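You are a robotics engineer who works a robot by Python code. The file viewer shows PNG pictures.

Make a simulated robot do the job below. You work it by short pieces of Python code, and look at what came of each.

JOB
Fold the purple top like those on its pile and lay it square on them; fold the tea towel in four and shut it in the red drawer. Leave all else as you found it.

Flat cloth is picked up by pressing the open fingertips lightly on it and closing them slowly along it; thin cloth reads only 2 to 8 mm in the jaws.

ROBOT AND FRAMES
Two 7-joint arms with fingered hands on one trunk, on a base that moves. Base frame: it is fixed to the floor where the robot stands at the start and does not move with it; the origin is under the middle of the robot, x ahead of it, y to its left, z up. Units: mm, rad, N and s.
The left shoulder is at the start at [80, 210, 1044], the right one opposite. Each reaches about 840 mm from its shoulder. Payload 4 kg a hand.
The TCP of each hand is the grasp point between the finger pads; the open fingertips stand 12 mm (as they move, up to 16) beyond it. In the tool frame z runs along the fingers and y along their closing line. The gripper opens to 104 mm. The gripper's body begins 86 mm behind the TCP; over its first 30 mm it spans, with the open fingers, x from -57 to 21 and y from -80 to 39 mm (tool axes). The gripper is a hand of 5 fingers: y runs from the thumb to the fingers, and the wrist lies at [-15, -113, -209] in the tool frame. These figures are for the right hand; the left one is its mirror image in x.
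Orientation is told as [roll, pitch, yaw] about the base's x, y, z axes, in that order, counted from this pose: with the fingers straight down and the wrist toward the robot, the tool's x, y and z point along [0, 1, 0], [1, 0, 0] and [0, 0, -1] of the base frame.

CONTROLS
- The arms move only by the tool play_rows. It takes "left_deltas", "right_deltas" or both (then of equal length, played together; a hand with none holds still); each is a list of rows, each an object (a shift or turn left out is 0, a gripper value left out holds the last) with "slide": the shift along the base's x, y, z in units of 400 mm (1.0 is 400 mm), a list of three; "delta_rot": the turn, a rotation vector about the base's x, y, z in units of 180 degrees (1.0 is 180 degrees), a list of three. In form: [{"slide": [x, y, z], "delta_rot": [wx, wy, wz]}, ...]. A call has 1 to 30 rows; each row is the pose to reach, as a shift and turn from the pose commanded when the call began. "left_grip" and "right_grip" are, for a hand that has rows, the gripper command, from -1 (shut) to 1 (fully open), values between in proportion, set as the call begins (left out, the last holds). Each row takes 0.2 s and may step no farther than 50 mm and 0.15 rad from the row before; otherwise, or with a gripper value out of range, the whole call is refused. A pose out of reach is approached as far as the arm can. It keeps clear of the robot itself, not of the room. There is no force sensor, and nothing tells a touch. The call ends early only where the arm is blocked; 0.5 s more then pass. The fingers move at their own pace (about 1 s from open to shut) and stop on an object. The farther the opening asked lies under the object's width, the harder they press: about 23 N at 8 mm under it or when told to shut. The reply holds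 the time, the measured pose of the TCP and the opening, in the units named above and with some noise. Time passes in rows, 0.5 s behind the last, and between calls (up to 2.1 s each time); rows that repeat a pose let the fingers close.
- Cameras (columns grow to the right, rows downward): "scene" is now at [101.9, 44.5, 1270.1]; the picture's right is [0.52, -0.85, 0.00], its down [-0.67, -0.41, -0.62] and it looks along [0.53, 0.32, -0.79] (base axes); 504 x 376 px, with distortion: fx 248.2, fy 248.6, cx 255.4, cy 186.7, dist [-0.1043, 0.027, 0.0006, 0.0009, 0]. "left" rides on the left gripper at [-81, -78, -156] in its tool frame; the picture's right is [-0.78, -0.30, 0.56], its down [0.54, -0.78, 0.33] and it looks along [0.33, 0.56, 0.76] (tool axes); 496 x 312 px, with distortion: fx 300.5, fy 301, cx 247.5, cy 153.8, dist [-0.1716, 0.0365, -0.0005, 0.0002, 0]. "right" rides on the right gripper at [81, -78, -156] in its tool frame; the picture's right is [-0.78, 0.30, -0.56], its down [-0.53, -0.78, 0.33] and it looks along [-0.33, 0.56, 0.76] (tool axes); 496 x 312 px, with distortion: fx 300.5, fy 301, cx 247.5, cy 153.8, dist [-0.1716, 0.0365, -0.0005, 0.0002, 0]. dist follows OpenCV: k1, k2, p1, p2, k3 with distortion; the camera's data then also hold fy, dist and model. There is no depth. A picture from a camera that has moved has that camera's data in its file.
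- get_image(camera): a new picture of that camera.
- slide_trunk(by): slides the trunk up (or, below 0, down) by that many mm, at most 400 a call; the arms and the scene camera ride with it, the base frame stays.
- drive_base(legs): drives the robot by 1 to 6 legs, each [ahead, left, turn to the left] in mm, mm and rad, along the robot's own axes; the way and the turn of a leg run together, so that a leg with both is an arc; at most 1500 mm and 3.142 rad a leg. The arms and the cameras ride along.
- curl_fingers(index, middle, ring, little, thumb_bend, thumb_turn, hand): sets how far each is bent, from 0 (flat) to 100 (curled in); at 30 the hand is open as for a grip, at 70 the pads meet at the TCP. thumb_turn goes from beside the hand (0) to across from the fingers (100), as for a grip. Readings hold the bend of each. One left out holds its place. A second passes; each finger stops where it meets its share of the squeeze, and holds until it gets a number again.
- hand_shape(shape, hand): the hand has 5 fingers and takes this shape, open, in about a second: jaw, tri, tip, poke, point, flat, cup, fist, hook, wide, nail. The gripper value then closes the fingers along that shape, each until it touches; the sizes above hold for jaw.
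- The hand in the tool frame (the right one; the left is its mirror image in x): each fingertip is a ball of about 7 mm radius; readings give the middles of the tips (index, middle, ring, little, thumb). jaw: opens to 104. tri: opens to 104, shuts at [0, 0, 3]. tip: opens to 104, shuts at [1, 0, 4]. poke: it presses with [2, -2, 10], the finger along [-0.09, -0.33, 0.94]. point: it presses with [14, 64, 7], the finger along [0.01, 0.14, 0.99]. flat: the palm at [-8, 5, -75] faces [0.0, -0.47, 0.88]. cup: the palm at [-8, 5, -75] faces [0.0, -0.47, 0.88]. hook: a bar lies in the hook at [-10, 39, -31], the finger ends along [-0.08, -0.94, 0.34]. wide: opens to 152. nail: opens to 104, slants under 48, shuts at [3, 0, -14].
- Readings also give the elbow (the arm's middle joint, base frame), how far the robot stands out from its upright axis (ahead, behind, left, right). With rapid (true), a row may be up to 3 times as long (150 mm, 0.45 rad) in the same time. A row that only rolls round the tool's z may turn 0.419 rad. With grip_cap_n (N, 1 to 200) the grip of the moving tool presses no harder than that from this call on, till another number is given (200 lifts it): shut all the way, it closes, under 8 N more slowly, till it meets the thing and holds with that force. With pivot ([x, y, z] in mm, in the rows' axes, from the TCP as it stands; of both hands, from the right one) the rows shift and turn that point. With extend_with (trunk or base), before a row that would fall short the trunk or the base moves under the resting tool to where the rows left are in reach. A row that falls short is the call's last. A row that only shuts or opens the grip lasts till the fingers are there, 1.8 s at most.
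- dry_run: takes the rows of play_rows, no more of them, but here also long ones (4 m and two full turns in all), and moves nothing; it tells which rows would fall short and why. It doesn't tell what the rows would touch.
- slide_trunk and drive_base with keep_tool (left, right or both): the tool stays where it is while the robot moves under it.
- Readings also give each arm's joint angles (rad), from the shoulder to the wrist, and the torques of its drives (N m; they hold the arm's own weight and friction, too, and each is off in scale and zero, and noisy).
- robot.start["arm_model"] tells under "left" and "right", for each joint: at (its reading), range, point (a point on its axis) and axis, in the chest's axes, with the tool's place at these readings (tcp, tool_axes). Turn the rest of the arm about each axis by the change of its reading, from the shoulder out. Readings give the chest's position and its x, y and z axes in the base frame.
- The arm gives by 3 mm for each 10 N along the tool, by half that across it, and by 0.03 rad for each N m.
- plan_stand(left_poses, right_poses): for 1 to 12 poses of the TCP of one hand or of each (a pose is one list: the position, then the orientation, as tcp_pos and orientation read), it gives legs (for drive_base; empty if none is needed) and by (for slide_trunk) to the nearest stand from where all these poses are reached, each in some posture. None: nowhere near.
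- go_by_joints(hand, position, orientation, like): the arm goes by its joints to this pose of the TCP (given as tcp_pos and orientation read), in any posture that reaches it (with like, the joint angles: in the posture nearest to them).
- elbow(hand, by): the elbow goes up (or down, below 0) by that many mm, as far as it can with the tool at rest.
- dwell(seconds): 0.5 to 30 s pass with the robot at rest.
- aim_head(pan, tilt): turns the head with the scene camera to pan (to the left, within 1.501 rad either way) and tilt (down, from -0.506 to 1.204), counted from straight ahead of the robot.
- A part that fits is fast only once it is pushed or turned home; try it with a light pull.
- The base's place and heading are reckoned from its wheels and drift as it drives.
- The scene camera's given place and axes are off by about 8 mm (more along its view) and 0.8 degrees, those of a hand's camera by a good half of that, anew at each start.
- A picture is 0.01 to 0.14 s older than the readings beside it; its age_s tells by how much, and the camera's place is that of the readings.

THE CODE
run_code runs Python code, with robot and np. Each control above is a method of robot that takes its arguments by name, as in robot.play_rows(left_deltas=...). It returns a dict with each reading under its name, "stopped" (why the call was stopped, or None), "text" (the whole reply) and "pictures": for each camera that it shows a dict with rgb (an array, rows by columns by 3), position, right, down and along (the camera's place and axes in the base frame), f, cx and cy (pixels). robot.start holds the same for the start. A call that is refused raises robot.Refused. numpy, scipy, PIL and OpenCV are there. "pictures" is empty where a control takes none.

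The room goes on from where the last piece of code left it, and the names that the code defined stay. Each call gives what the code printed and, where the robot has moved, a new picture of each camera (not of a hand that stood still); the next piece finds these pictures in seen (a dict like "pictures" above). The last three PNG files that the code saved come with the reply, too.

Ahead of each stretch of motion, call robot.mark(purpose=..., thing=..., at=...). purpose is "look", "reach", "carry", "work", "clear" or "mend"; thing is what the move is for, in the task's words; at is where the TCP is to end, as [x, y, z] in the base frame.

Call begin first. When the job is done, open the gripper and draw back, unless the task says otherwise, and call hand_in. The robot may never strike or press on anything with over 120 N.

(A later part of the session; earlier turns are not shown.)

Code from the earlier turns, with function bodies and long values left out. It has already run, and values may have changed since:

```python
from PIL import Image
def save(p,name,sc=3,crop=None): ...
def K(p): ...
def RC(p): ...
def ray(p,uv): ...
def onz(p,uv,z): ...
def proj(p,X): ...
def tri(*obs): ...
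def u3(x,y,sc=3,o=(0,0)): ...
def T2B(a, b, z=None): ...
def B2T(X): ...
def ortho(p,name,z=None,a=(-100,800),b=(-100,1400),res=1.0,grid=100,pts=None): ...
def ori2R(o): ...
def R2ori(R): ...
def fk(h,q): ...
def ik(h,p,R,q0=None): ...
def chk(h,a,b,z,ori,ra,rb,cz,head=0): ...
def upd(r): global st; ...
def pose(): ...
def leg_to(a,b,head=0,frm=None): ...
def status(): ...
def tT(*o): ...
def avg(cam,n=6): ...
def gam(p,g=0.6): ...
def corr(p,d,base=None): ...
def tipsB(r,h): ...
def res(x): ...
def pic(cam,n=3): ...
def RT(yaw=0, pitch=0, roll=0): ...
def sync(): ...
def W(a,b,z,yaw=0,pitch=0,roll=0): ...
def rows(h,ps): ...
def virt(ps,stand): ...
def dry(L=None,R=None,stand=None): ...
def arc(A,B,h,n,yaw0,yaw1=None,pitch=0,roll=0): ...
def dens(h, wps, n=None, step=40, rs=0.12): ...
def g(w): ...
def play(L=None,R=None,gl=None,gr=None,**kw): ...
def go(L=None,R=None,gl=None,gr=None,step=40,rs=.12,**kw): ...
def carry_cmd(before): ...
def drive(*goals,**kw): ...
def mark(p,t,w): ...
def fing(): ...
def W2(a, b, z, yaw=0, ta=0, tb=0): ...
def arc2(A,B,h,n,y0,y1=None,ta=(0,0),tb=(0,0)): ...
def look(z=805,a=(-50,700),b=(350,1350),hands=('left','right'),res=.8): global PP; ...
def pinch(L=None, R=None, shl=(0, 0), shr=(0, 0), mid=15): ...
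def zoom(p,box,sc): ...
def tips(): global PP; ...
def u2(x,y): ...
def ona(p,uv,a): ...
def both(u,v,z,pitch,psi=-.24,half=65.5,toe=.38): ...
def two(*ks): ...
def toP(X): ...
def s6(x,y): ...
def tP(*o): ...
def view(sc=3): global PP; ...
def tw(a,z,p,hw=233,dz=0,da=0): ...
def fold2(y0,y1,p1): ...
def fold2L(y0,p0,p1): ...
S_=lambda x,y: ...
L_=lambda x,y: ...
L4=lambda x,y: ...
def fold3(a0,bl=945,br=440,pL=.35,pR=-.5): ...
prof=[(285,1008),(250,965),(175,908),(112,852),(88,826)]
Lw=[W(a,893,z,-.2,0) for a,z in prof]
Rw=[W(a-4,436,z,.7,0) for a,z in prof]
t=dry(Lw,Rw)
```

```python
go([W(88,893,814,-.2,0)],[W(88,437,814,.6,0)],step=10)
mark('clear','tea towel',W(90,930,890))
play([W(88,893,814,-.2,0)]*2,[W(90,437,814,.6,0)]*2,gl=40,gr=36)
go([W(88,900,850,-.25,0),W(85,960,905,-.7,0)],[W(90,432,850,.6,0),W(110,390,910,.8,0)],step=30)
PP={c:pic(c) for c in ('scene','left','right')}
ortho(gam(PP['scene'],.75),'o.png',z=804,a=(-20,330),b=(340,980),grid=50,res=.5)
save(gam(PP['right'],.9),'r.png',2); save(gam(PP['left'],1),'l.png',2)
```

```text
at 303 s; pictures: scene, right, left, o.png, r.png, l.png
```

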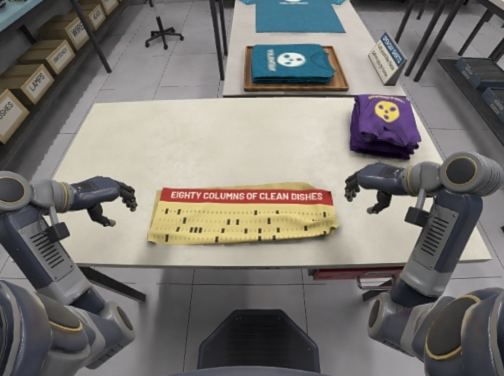

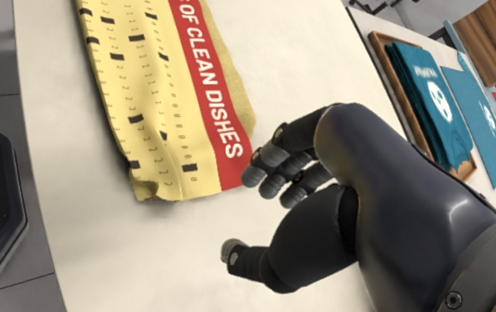

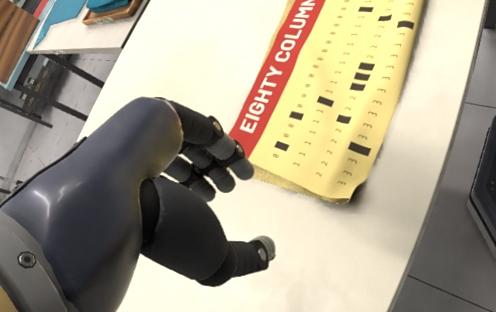

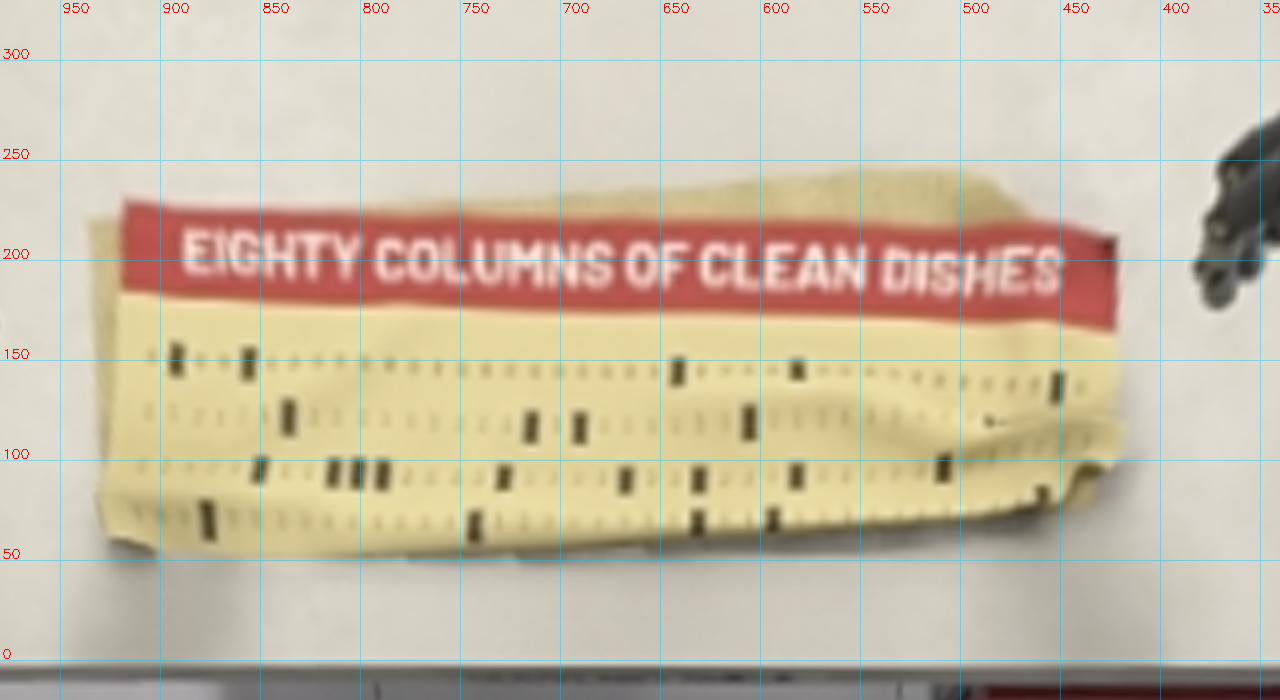

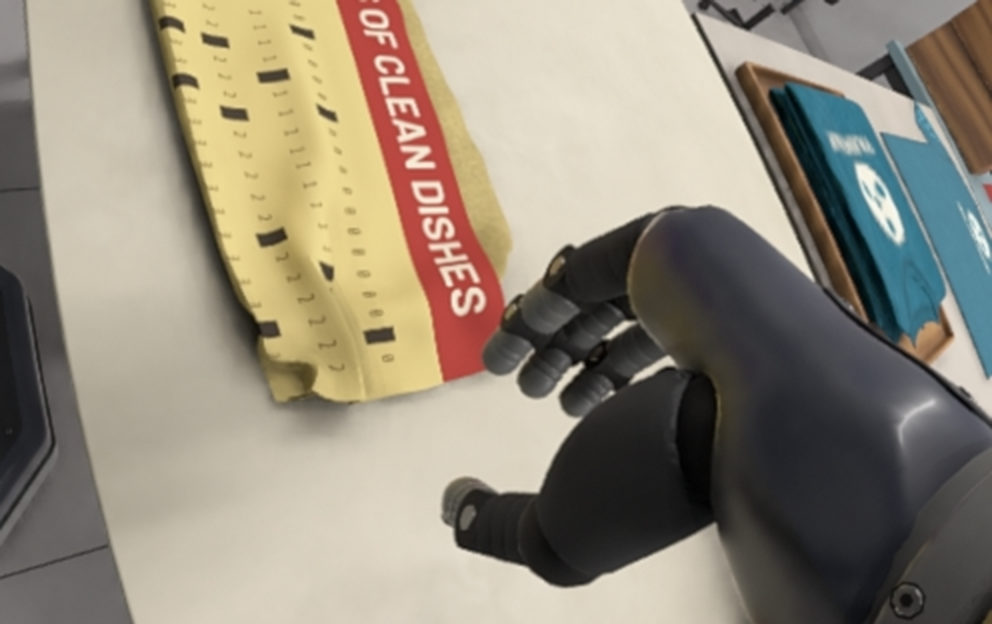

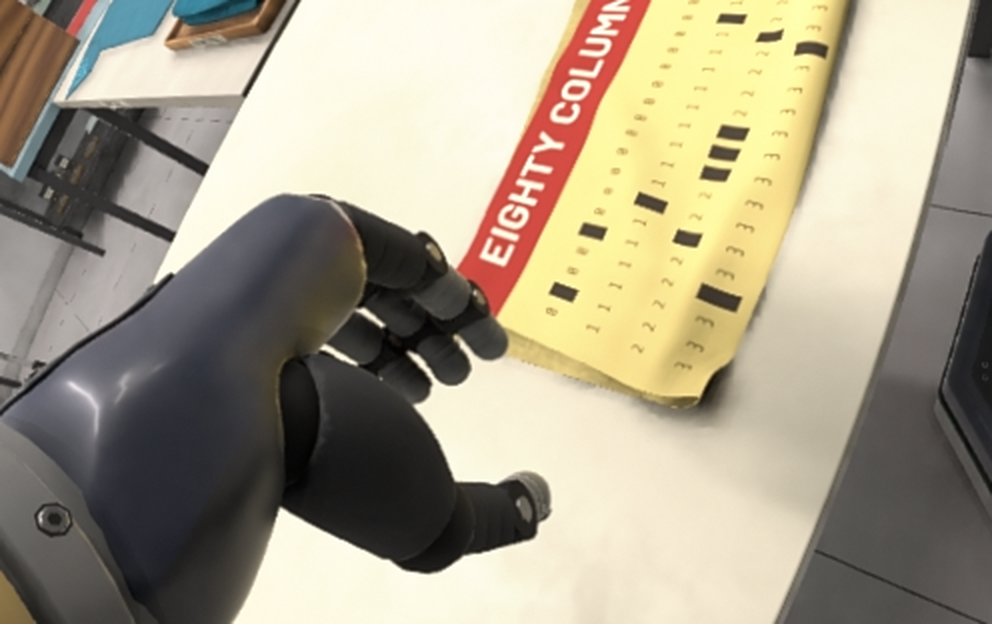

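```python
mark('mend','tea towel',W(135,468,812))
go(None,[W(128,440,880,.35,0),W(133,466,845,.08,0)],gr=70,step=30)
fing()
pr=pic('right',4)
ortho(gam(pr,.8),'o.png',z=805,a=(20,290),b=(380,680),grid=50,res=.3);
```

```text
left 40.3 [[104.0, 938.0, 900.0], [115.0, 952.0, 901.0], [126.0, 964.0, 903.0], [138.0, 974.0, 916.0], [67.0, 979.0, 902.0]] dz -0.8 tq [0.08, 6.74, 1.36, 4.18, 0.64, 0.55, -0.1]
right 68.6 [[177.0, 474.0, 841.0], [179.0, 457.0, 840.0], [180.0, 441.0, 844.0], [183.0, 425.0, 857.0], [92.0, 461.0, 841.0]] dz -0.9 tq [0.31, 3.94, -0.44, 5.1, 0.0, 0.85, 0.1]
at 306 s; pictures: scene, right, o.png
```

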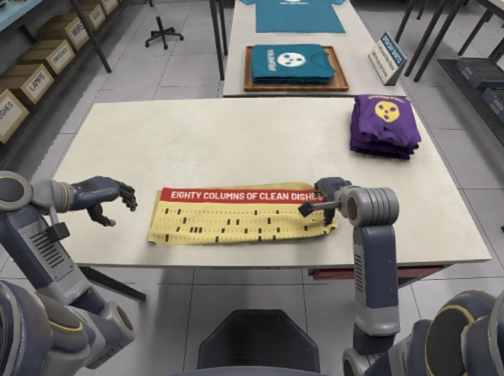

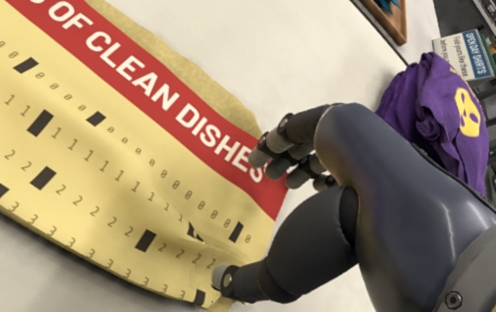

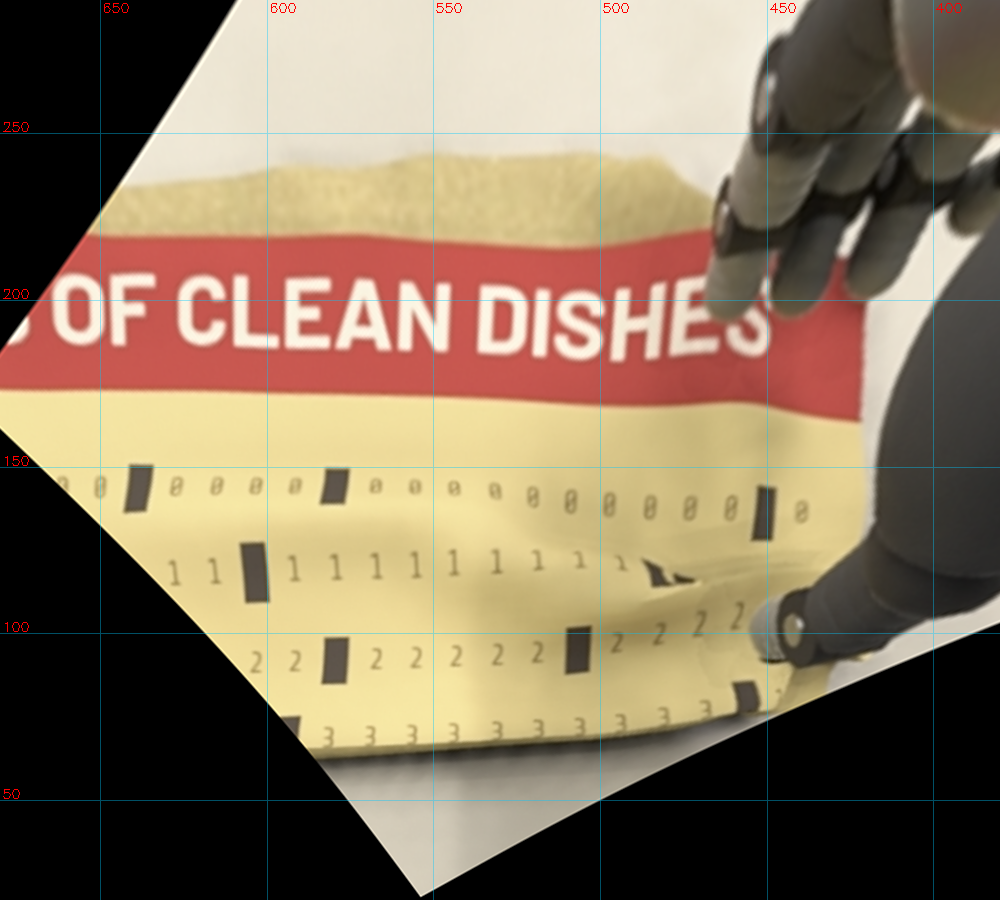

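```python
go(None,[W(131,468,825,.08,0),W(131,468,809,.08,0)],step=14)
fing()
play(None,[W(136,468.5,809,.08,0),W(140,469,809,.08,0)],gr=86)
play(None,[W(144,469.5,809,.08,0),W(148,470,809,.08,0)],gr=102)
fing()
go(None,[W(150,472,840,.08,0),W(165,520,900,.35,0)],step=30)
PP={c:pic(c) for c in ('scene','right')}
ortho(gam(PP['scene'],.75),'o.png',z=804,a=(-20,330),b=(340,980),grid=50,res=.5)
save(gam(PP['right'],.9),'r.png',2)
```

```text
left 40.3 [[102.0, 939.0, 899.0], [114.0, 952.0, 900.0], [124.0, 965.0, 903.0], [136.0, 974.0, 915.0], [65.0, 979.0, 901.0]] dz -1.3 tq [-0.14, 6.27, 1.19, 3.91, 0.58, 0.64, -0.14]
right 68.1 [[175.0, 477.0, 810.0], [177.0, 460.0, 809.0], [178.0, 444.0, 813.0], [181.0, 428.0, 827.0], [91.0, 464.0, 810.0]] dz 4.0 tq [0.19, 1.0, -0.69, 2.18, -0.32, -0.11, 0.09]
left 40.3 [[104.0, 938.0, 900.0], [115.0, 952.0, 902.0], [126.0, 964.0, 904.0], [138.0, 974.0, 916.0], [67.0, 979.0, 902.0]] dz 0.0 tq [0.25, 6.38, 1.58, 4.47, 0.68, 0.47, -0.1]
right 95.3 [[208.0, 479.0, 808.0], [217.0, 464.0, 808.0], [211.0, 446.0, 812.0], [208.0, 432.0, 830.0], [92.0, 464.0, 808.0]] dz 1.3 tq [0.04, 2.13, -1.08, 3.63, -0.02, 0.32, 0.14]
at 310 s; pictures: scene, right, o.png, r.png
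```

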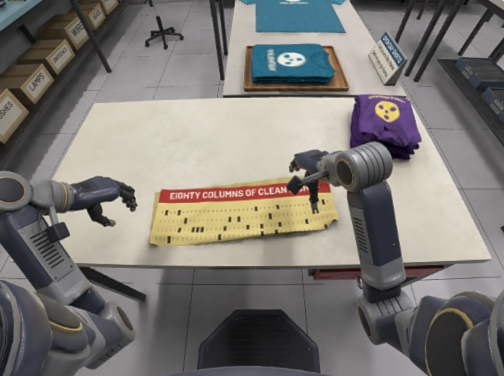

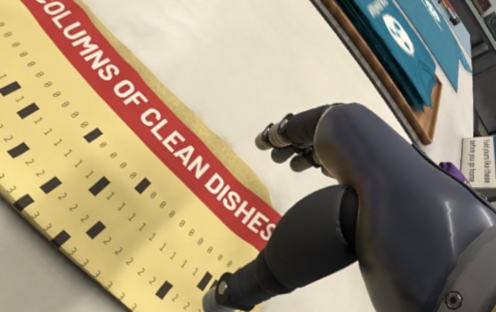

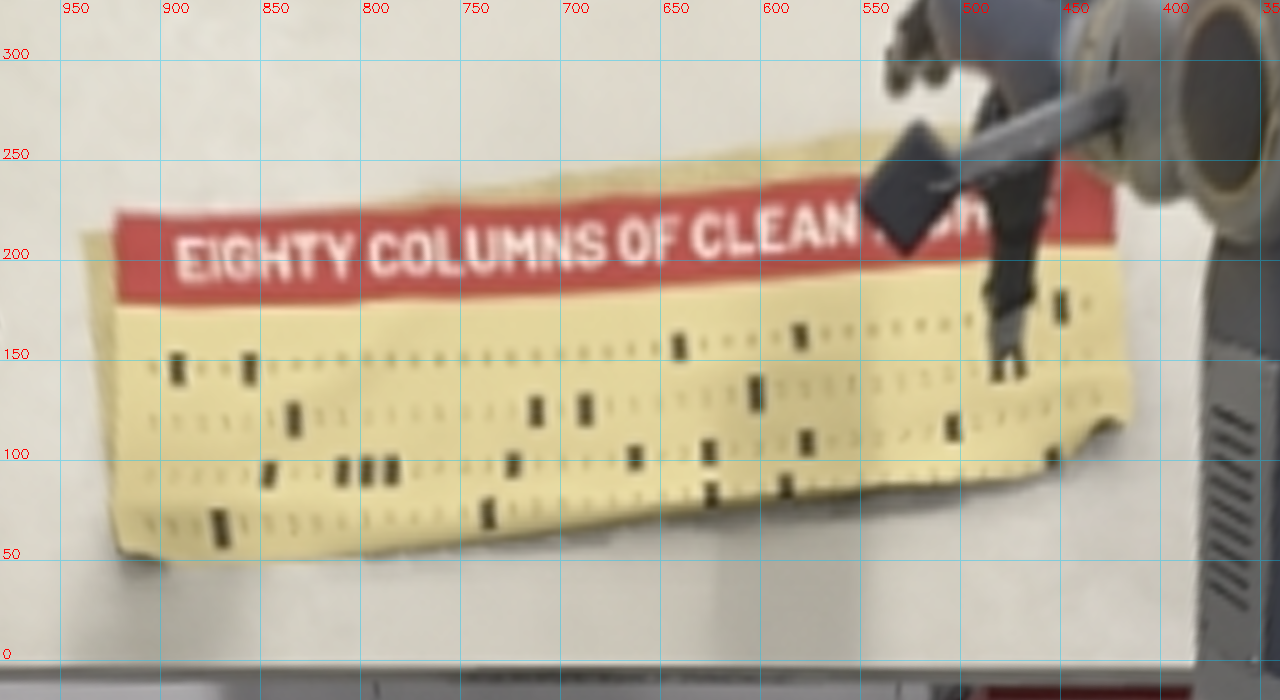

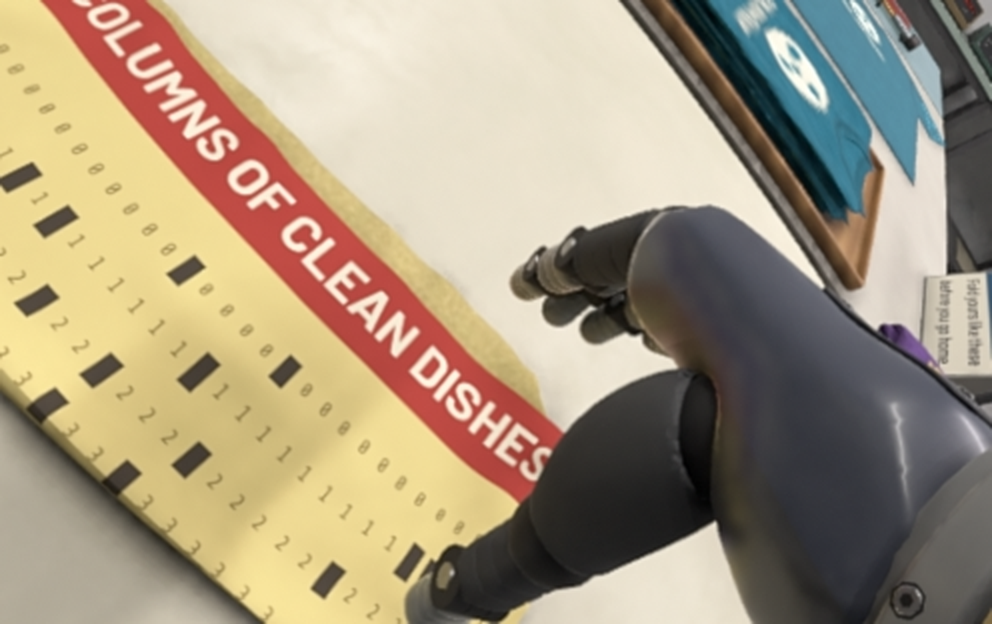

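```python
yl,yr=-1.48,1.55
def arcs():
    L=[];R=[]
    s=(878,884); e=(468,480)
    for u,z,f in [(.06,875,.05),(.22,950,.25),(.42,985,.45),(.6,982,.6),(.78,945,.8),(.92,885,1),(.98,845,1)]:
        L.append(W(70+40*u,s[0]+(e[0]-s[0])*u,z,yl,.45*f)); R.append(W(191+40*u,s[1]+(e[1]-s[1])*u,z,yr,-.5*f))
    return L,R
Lw=[W(75,915,885,-1.2,0),W(70,893,848,yl,0)]; Rw=[W(185,760,900,1.2,0),W(191,897,848,yr,0)]
La,Ra=arcs()
t=dry(Lw+[W(70,893,808,yl,0)]+La+[W(110,466,826,yl,.45)],Rw+[W(191,897,808,yr,0)]+Ra+[W(231,478,826,yr,-.5)]); print(t[:600])
```

```text
every row is in reach
left fingertips at the last pose, as now bent (base frame): [[528.0, 528.0, 811.0], [544.0, 534.0, 811.0], [560.0, 539.0, 813.0], [577.0, 537.0, 824.0], [515.0, 576.0, 835.0]]
right fingertips at the last pose, as now bent (base frame): [[618.0, 645.0, 851.0], [634.0, 650.0, 850.0], [651.0, 653.0, 854.0], [668.0, 646.0, 870.0], [651.0, 549.0, 796.0]]
at 310 s; pictures: scene
```

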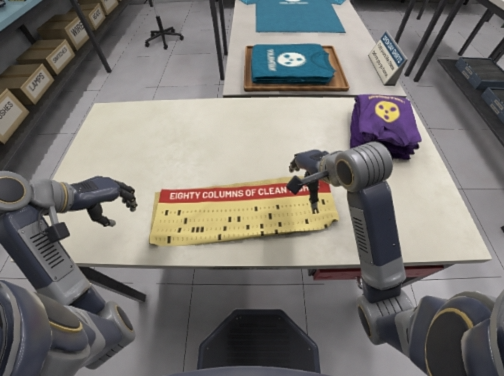

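```python
mark('reach','tea towel',W(191,897,808))
go(Lw,Rw,gl=34,gr=34,step=42,rs=.13)
status(); fing()
PP={c:pic(c) for c in ('scene','left','right')}
save(gam(PP['scene'],.8),'a.png',3)
o1=ortho(gam(PP['left'],.9),None,z=804,a=(0,280),b=(780,1000),grid=25,res=.33)
ortho(gam(PP['left'],.9),'l.png',z=804,a=(0,280),b=(780,1000),grid=25,res=.33)
ortho(gam(PP['right'],.9),'r.png',z=804,a=(0,280),b=(780,1000),grid=25,res=.33);
```

```text
t 312.5 robot [-282.318  636.716   -0.001] chest z 1182.7 out [535.0, 270.0, 426.0, 297.0]
left [ 71.5 893.2 847.8] [ 0.002  0.    -1.482] w 35.5 elb [-193.  992.  922.] q [ 1.4   0.54 -1.14  1.8   1.22 -1.89 -1.31]
right [190.9 897.  847.9] [-0.006 -0.003  1.551] w 33.7 elb [  27.  539. 1021.] q [-0.5   1.06 -0.67  0.69  0.98 -1.12 -0.73]
left 35.5 [[68.0, 869.0, 843.0], [85.0, 870.0, 843.0], [101.0, 871.0, 847.0], [117.0, 870.0, 860.0], [69.0, 918.0, 845.0]] dz -0.2 tq [-0.18, 6.59, 3.05, 4.05, 0.89, 0.13, -0.13]
right 33.7 [[185.0, 921.0, 844.0], [203.0, 921.0, 844.0], [219.0, 921.0, 848.0], [234.0, 922.0, 860.0], [190.0, 871.0, 845.0]] dz -0.1 tq [0.06, 14.23, 1.31, 4.81, 0.32, 0.77, 0.2]
at 312 s; pictures: scene, right, left, a.png, l.png, r.png
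```

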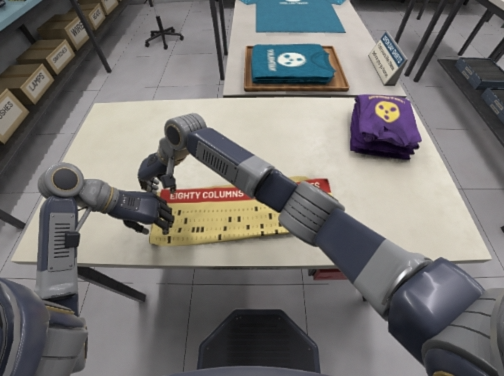

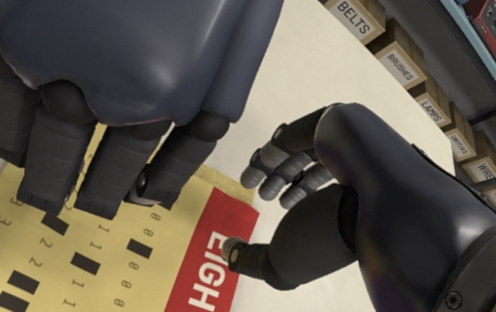

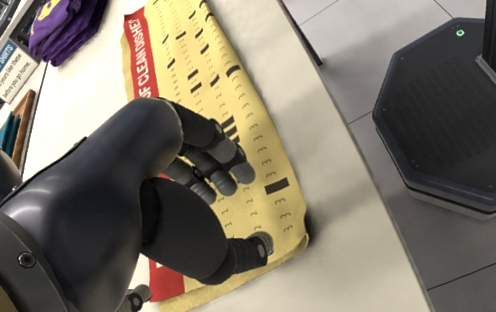

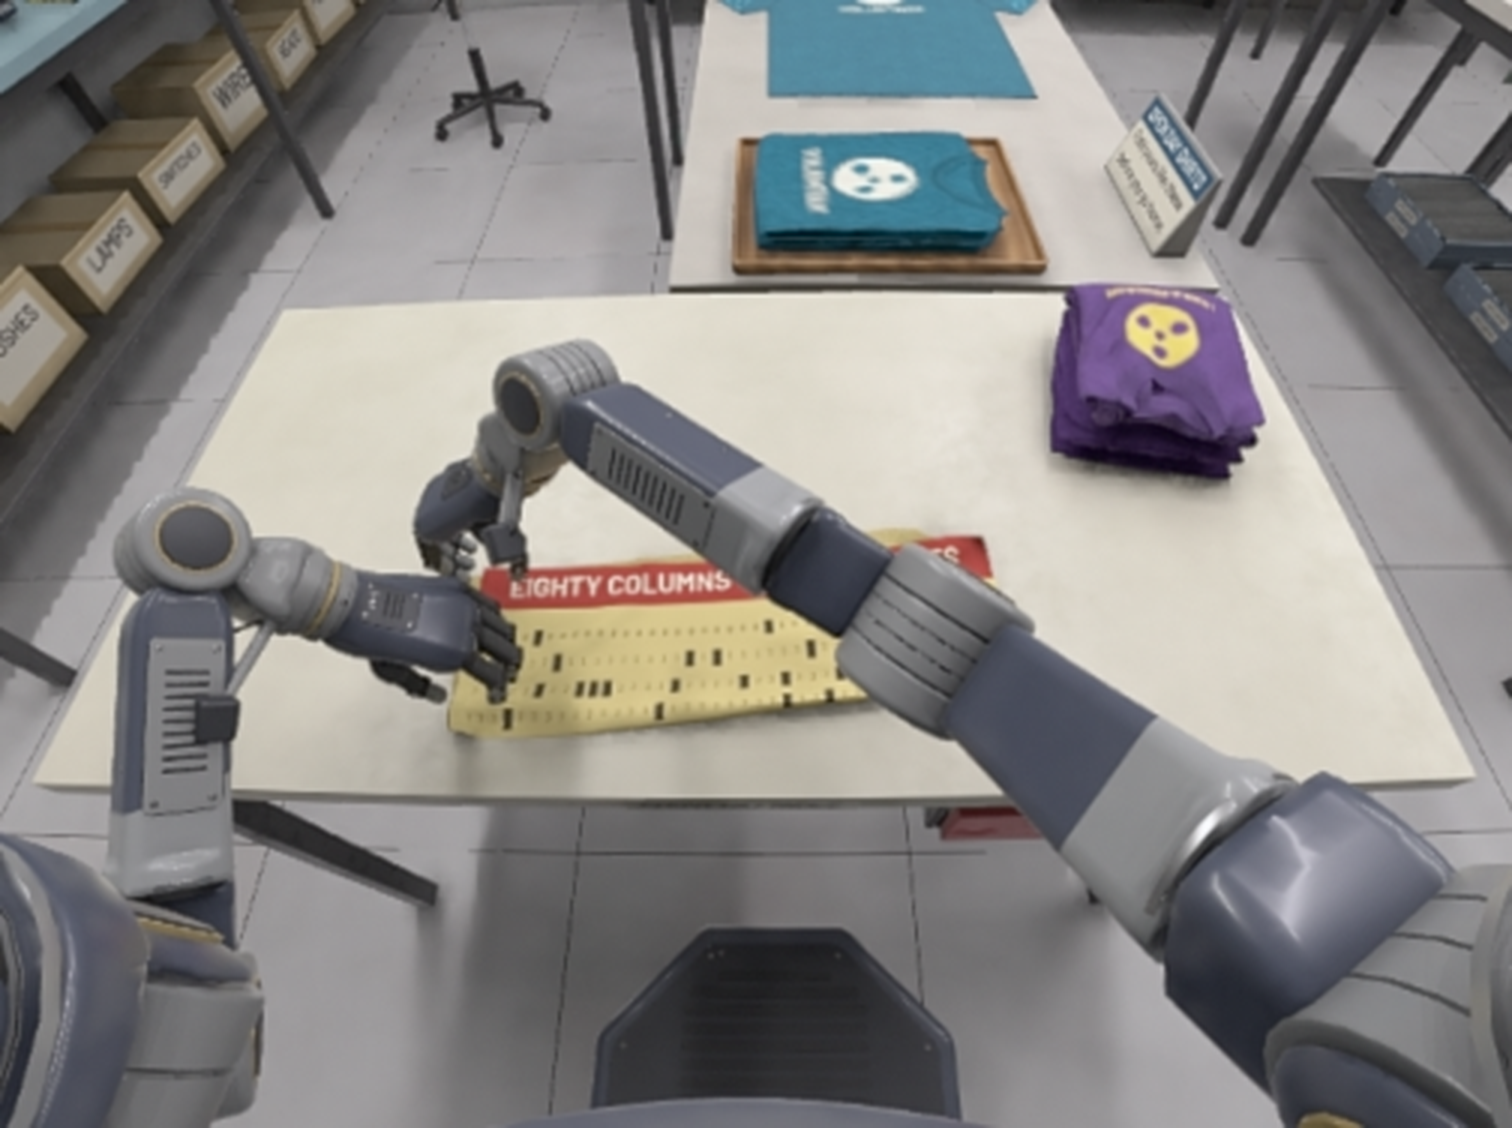

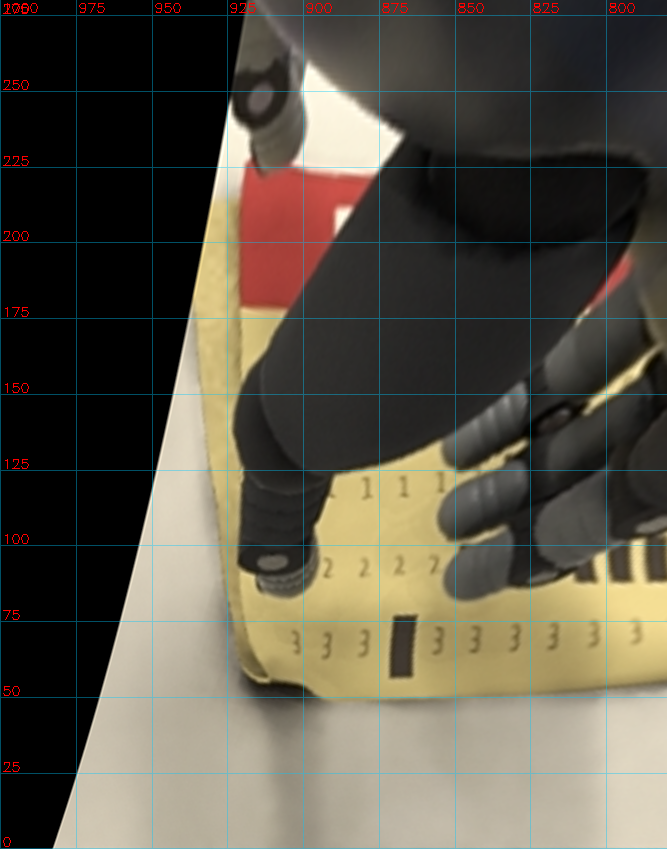

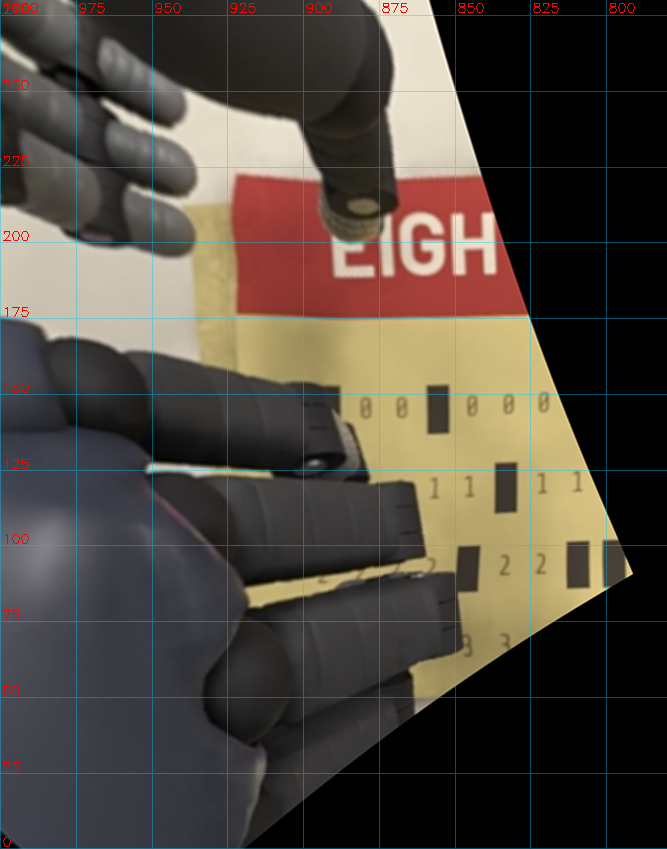

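```python
go([W(71,889,822,yl,0),W(71,889,808,yl,0)],[W(191,896,822,yr,0),W(191,896,808,yr,0)],step=15)
fing()
pinch(L=True,R=True,shl=(1,-15),shr=(1,-15),mid=16)
mark('work','tea towel',W(231,478,826))
go([W(72,872,825,yl,0),W(73,857,868,yl,.02)],[W(193,879,825,yr,0),W(194,864,868,yr,-.02)],step=16)
fing()
PP={c:pic(c) for c in ('scene','left','right')}
save(gam(PP['scene'],.8),'a.png',6,crop=(110,130,350,270))
save(gam(PP['right'],.8),'r.png',2); save(gam(PP['left'],.9),'l.png',2)
```

```text
left 36.3 [[67.0, 866.0, 808.0], [84.0, 868.0, 808.0], [100.0, 868.0, 811.0], [116.0, 867.0, 824.0], [69.0, 915.0, 808.0]] dz 3.5 tq [-0.93, 4.43, 0.59, 1.3, -0.29, -0.21, -0.18]
right 34.0 [[186.0, 921.0, 809.0], [204.0, 921.0, 810.0], [220.0, 921.0, 814.0], [235.0, 922.0, 825.0], [191.0, 872.0, 810.0]] dz 5.6 tq [-0.48, 10.85, 0.08, 1.85, -0.2, 0.39, 0.01]
left 6.0 [[67.0, 848.0, 864.0], [85.0, 852.0, 864.0], [100.0, 856.0, 866.0], [116.0, 855.0, 879.0], [73.0, 861.0, 867.0]] dz -1.1 tq [0.48, 5.81, 3.38, 3.62, 0.89, 0.17, -0.1]
right 4.0 [[188.0, 874.0, 866.0], [205.0, 871.0, 866.0], [222.0, 868.0, 868.0], [237.0, 869.0, 882.0], [193.0, 861.0, 868.0]] dz 1.1 tq [-0.09, 14.54, 1.84, 3.83, 0.37, 0.73, 0.05]
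at 316 s; pictures: scene, right, left, a.png, r.png, l.png
```

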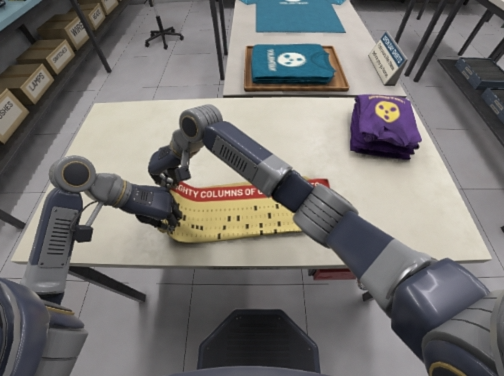

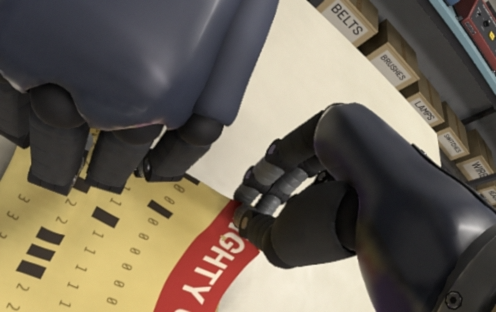

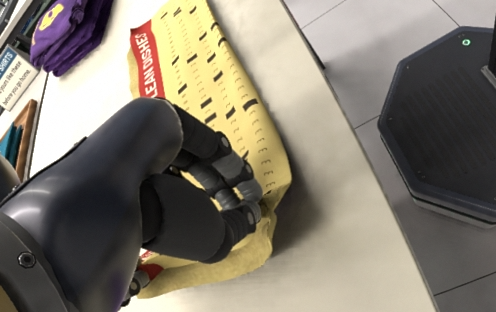

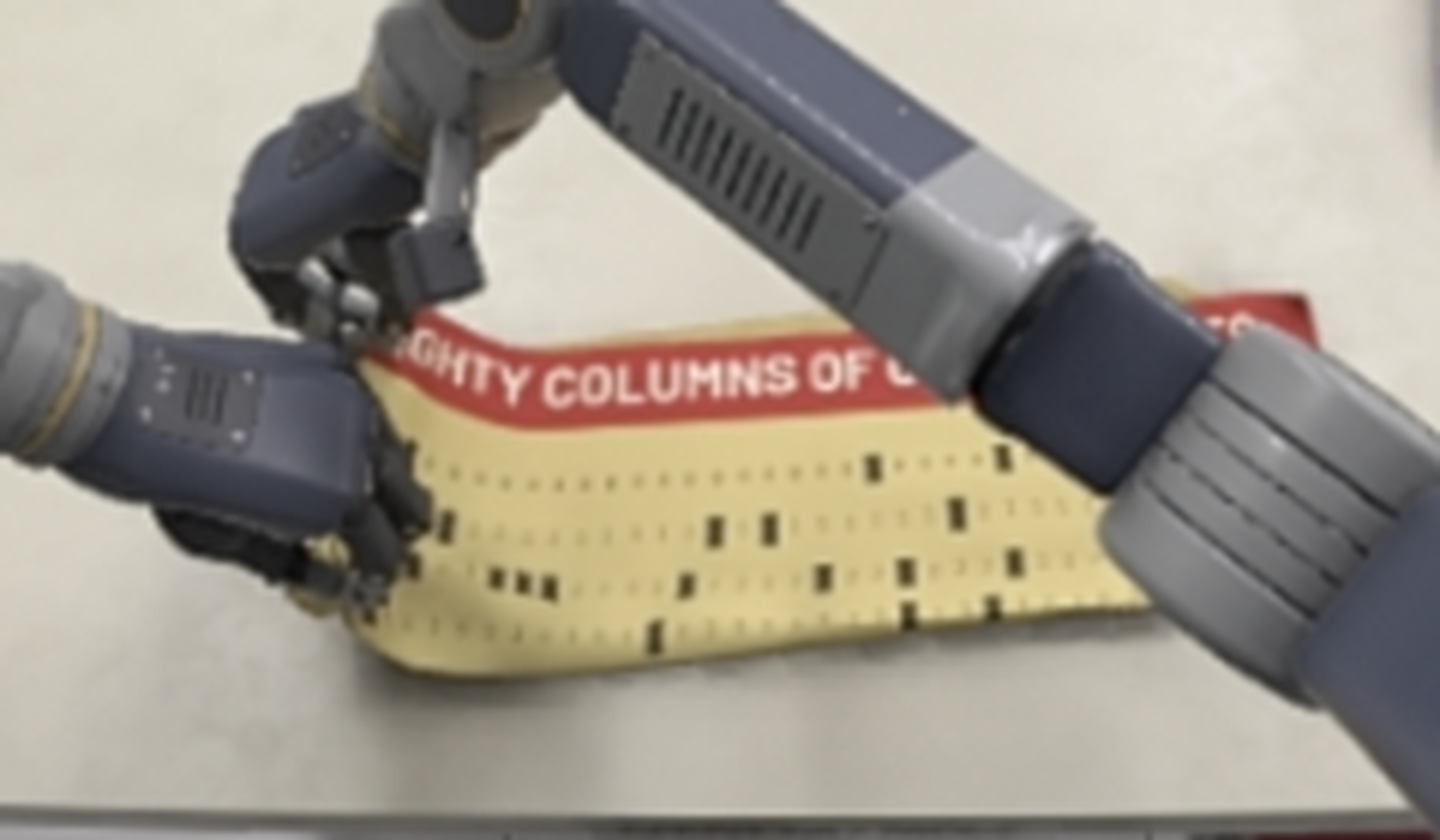

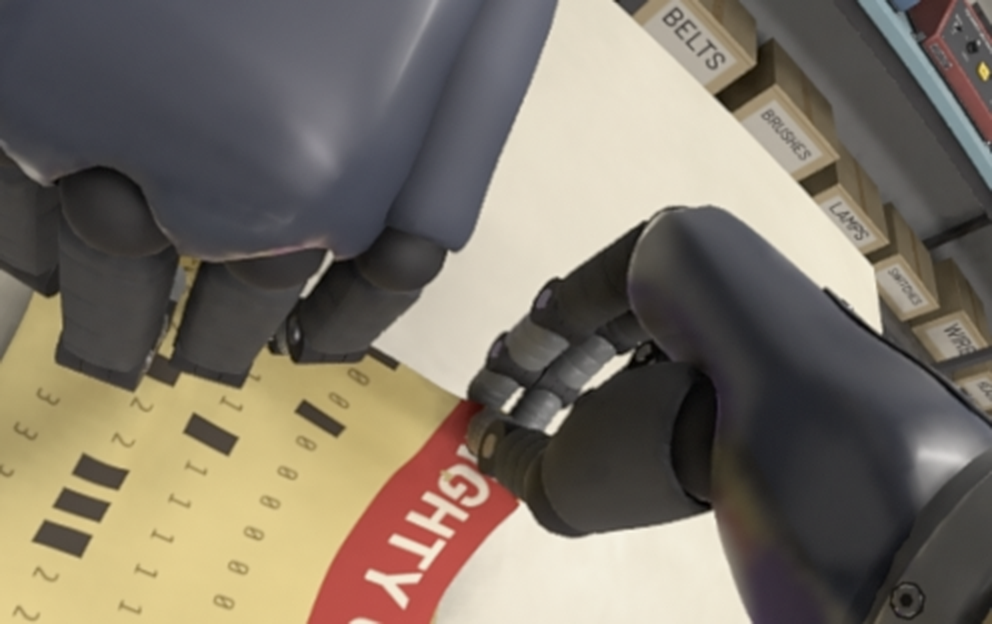

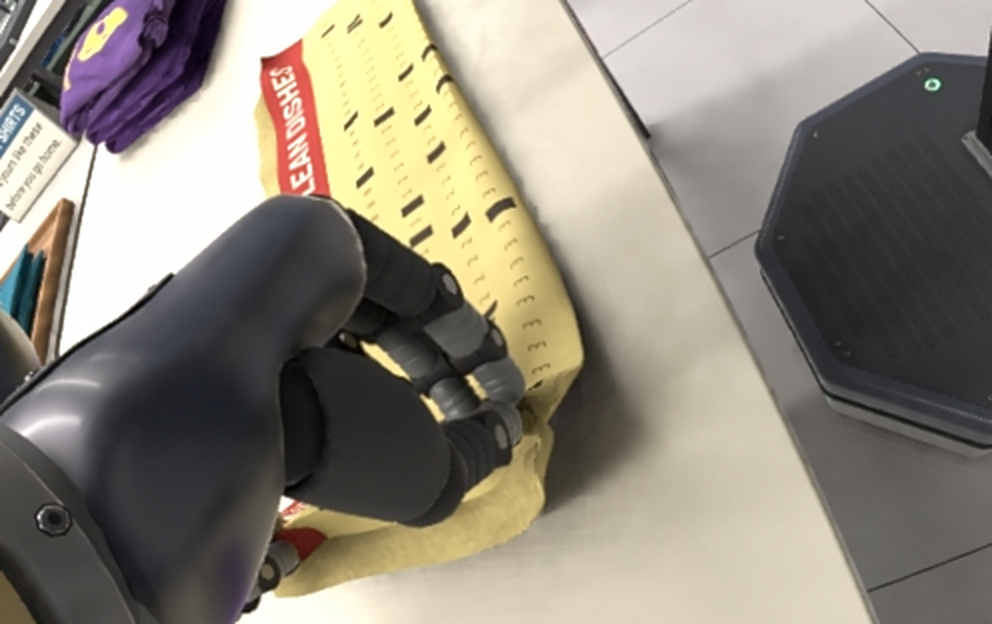

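```python
for uv,a in [((278,596),212),((400,570),150),((543,510),85),((322,540),190)]:
    print(ona(PP['left'],u2(*uv),a).round())
pl=pic('left',6)
Image.fromarray(zoom(pl,(110,170,310,312),6)).save('l.png')
ps=pic('scene',6); Image.fromarray(zoom(ps,(135,165,215,255),12)).save('a.png')
```

```text
[212. 884. 850.]
[150. 888. 839.]
[ 85. 884. 832.]
[190. 865. 841.]
at 316 s; pictures: l.png, a.png
```

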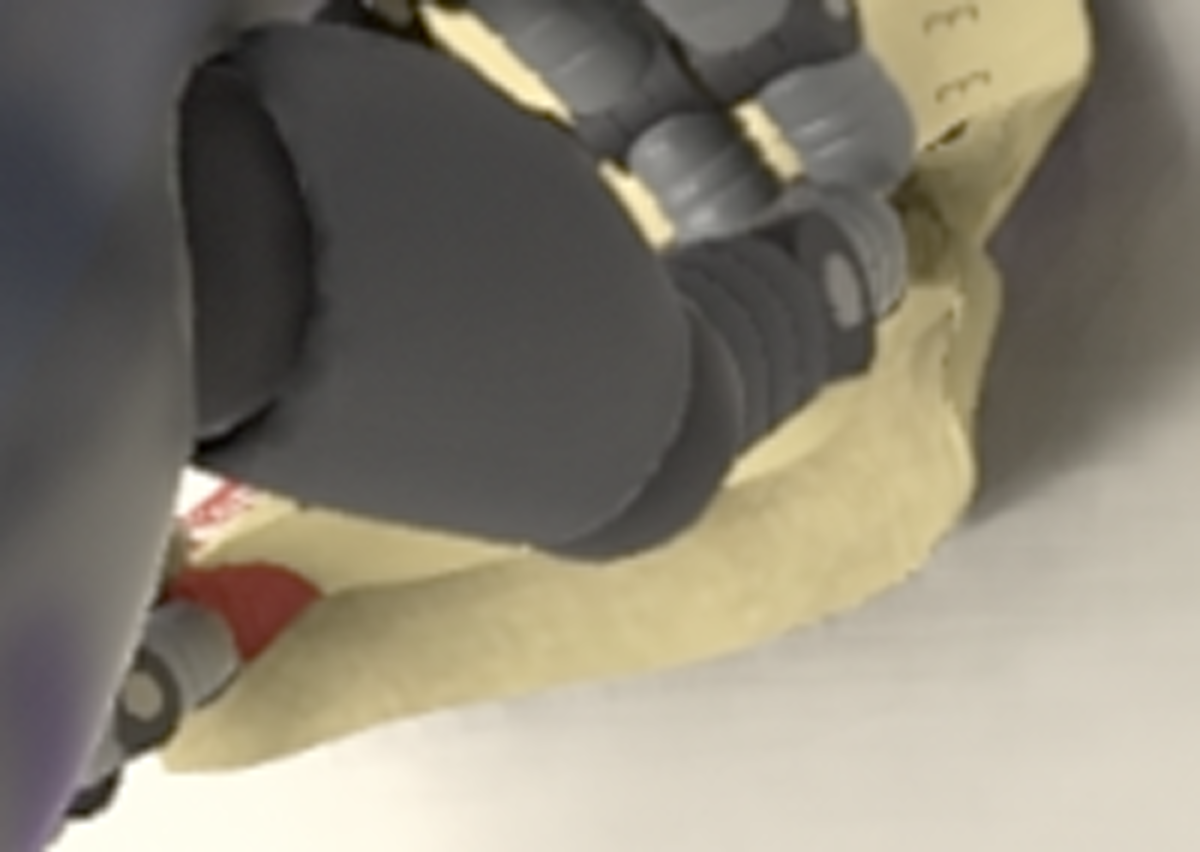

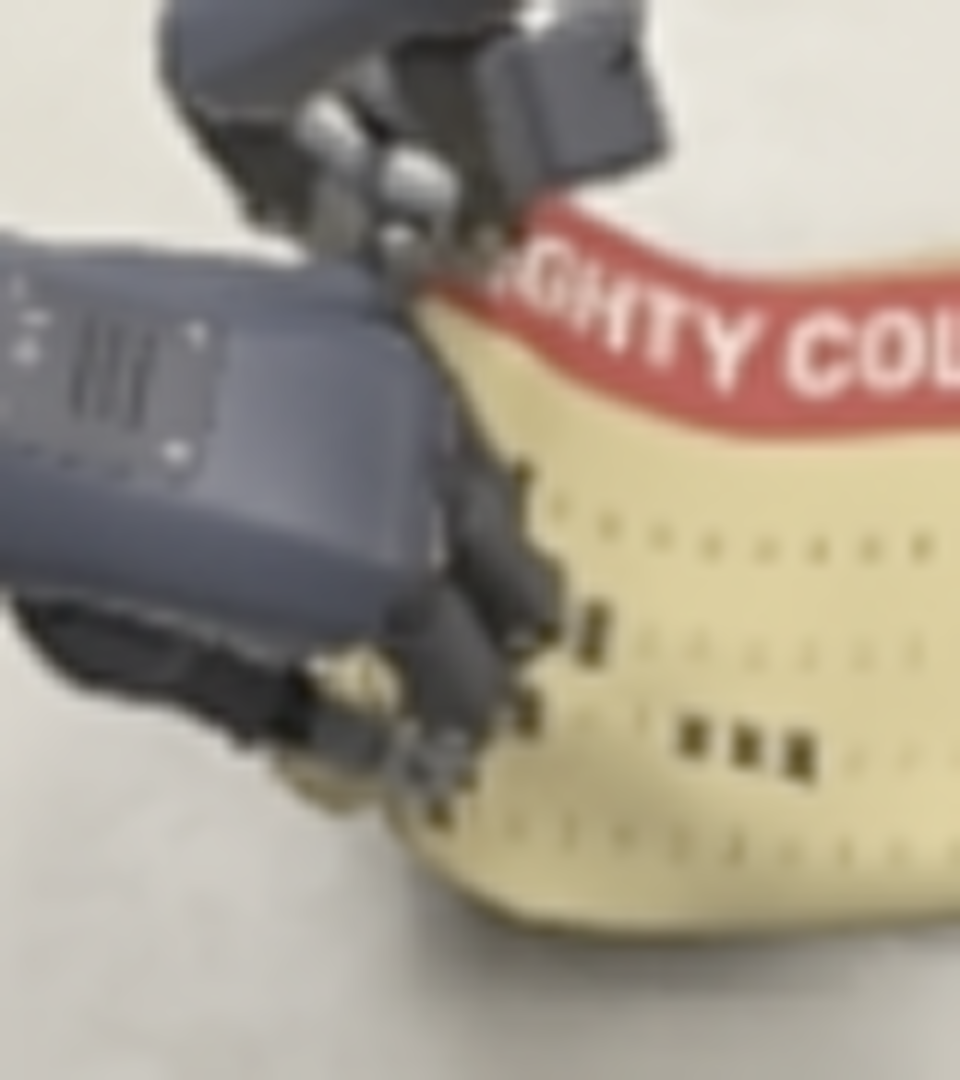

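```python
La,Ra=arcs()
La=La[1:6]; Ra=Ra[1:6]
go(La,Ra,step=30)
fing()
PP={c:pic(c) for c in ('scene','left','right')}
ortho(gam(PP['scene'],.75),'o.png',z=804,a=(-20,330),b=(300,800),grid=50,res=.45)
save(gam(PP['right'],.8),'r.png',2); save(gam(PP['left'],.9),'l.png',2)
```

```text
left 4.5 [[103.0, 493.0, 879.0], [119.0, 495.0, 879.0], [135.0, 500.0, 883.0], [151.0, 493.0, 893.0], [108.0, 503.0, 885.0]] dz 0.0 tq [-0.18, 13.26, 5.04, 3.19, 0.33, 0.3, -0.07]
right 3.1 [[222.0, 525.0, 884.0], [239.0, 522.0, 884.0], [256.0, 517.0, 884.0], [271.0, 513.0, 897.0], [227.0, 513.0, 881.0]] dz -1.6 tq [-0.46, 11.43, 0.82, 4.45, 1.16, 0.51, 0.15]
at 321 s; pictures: scene, right, left, o.png, r.png, l.png
```

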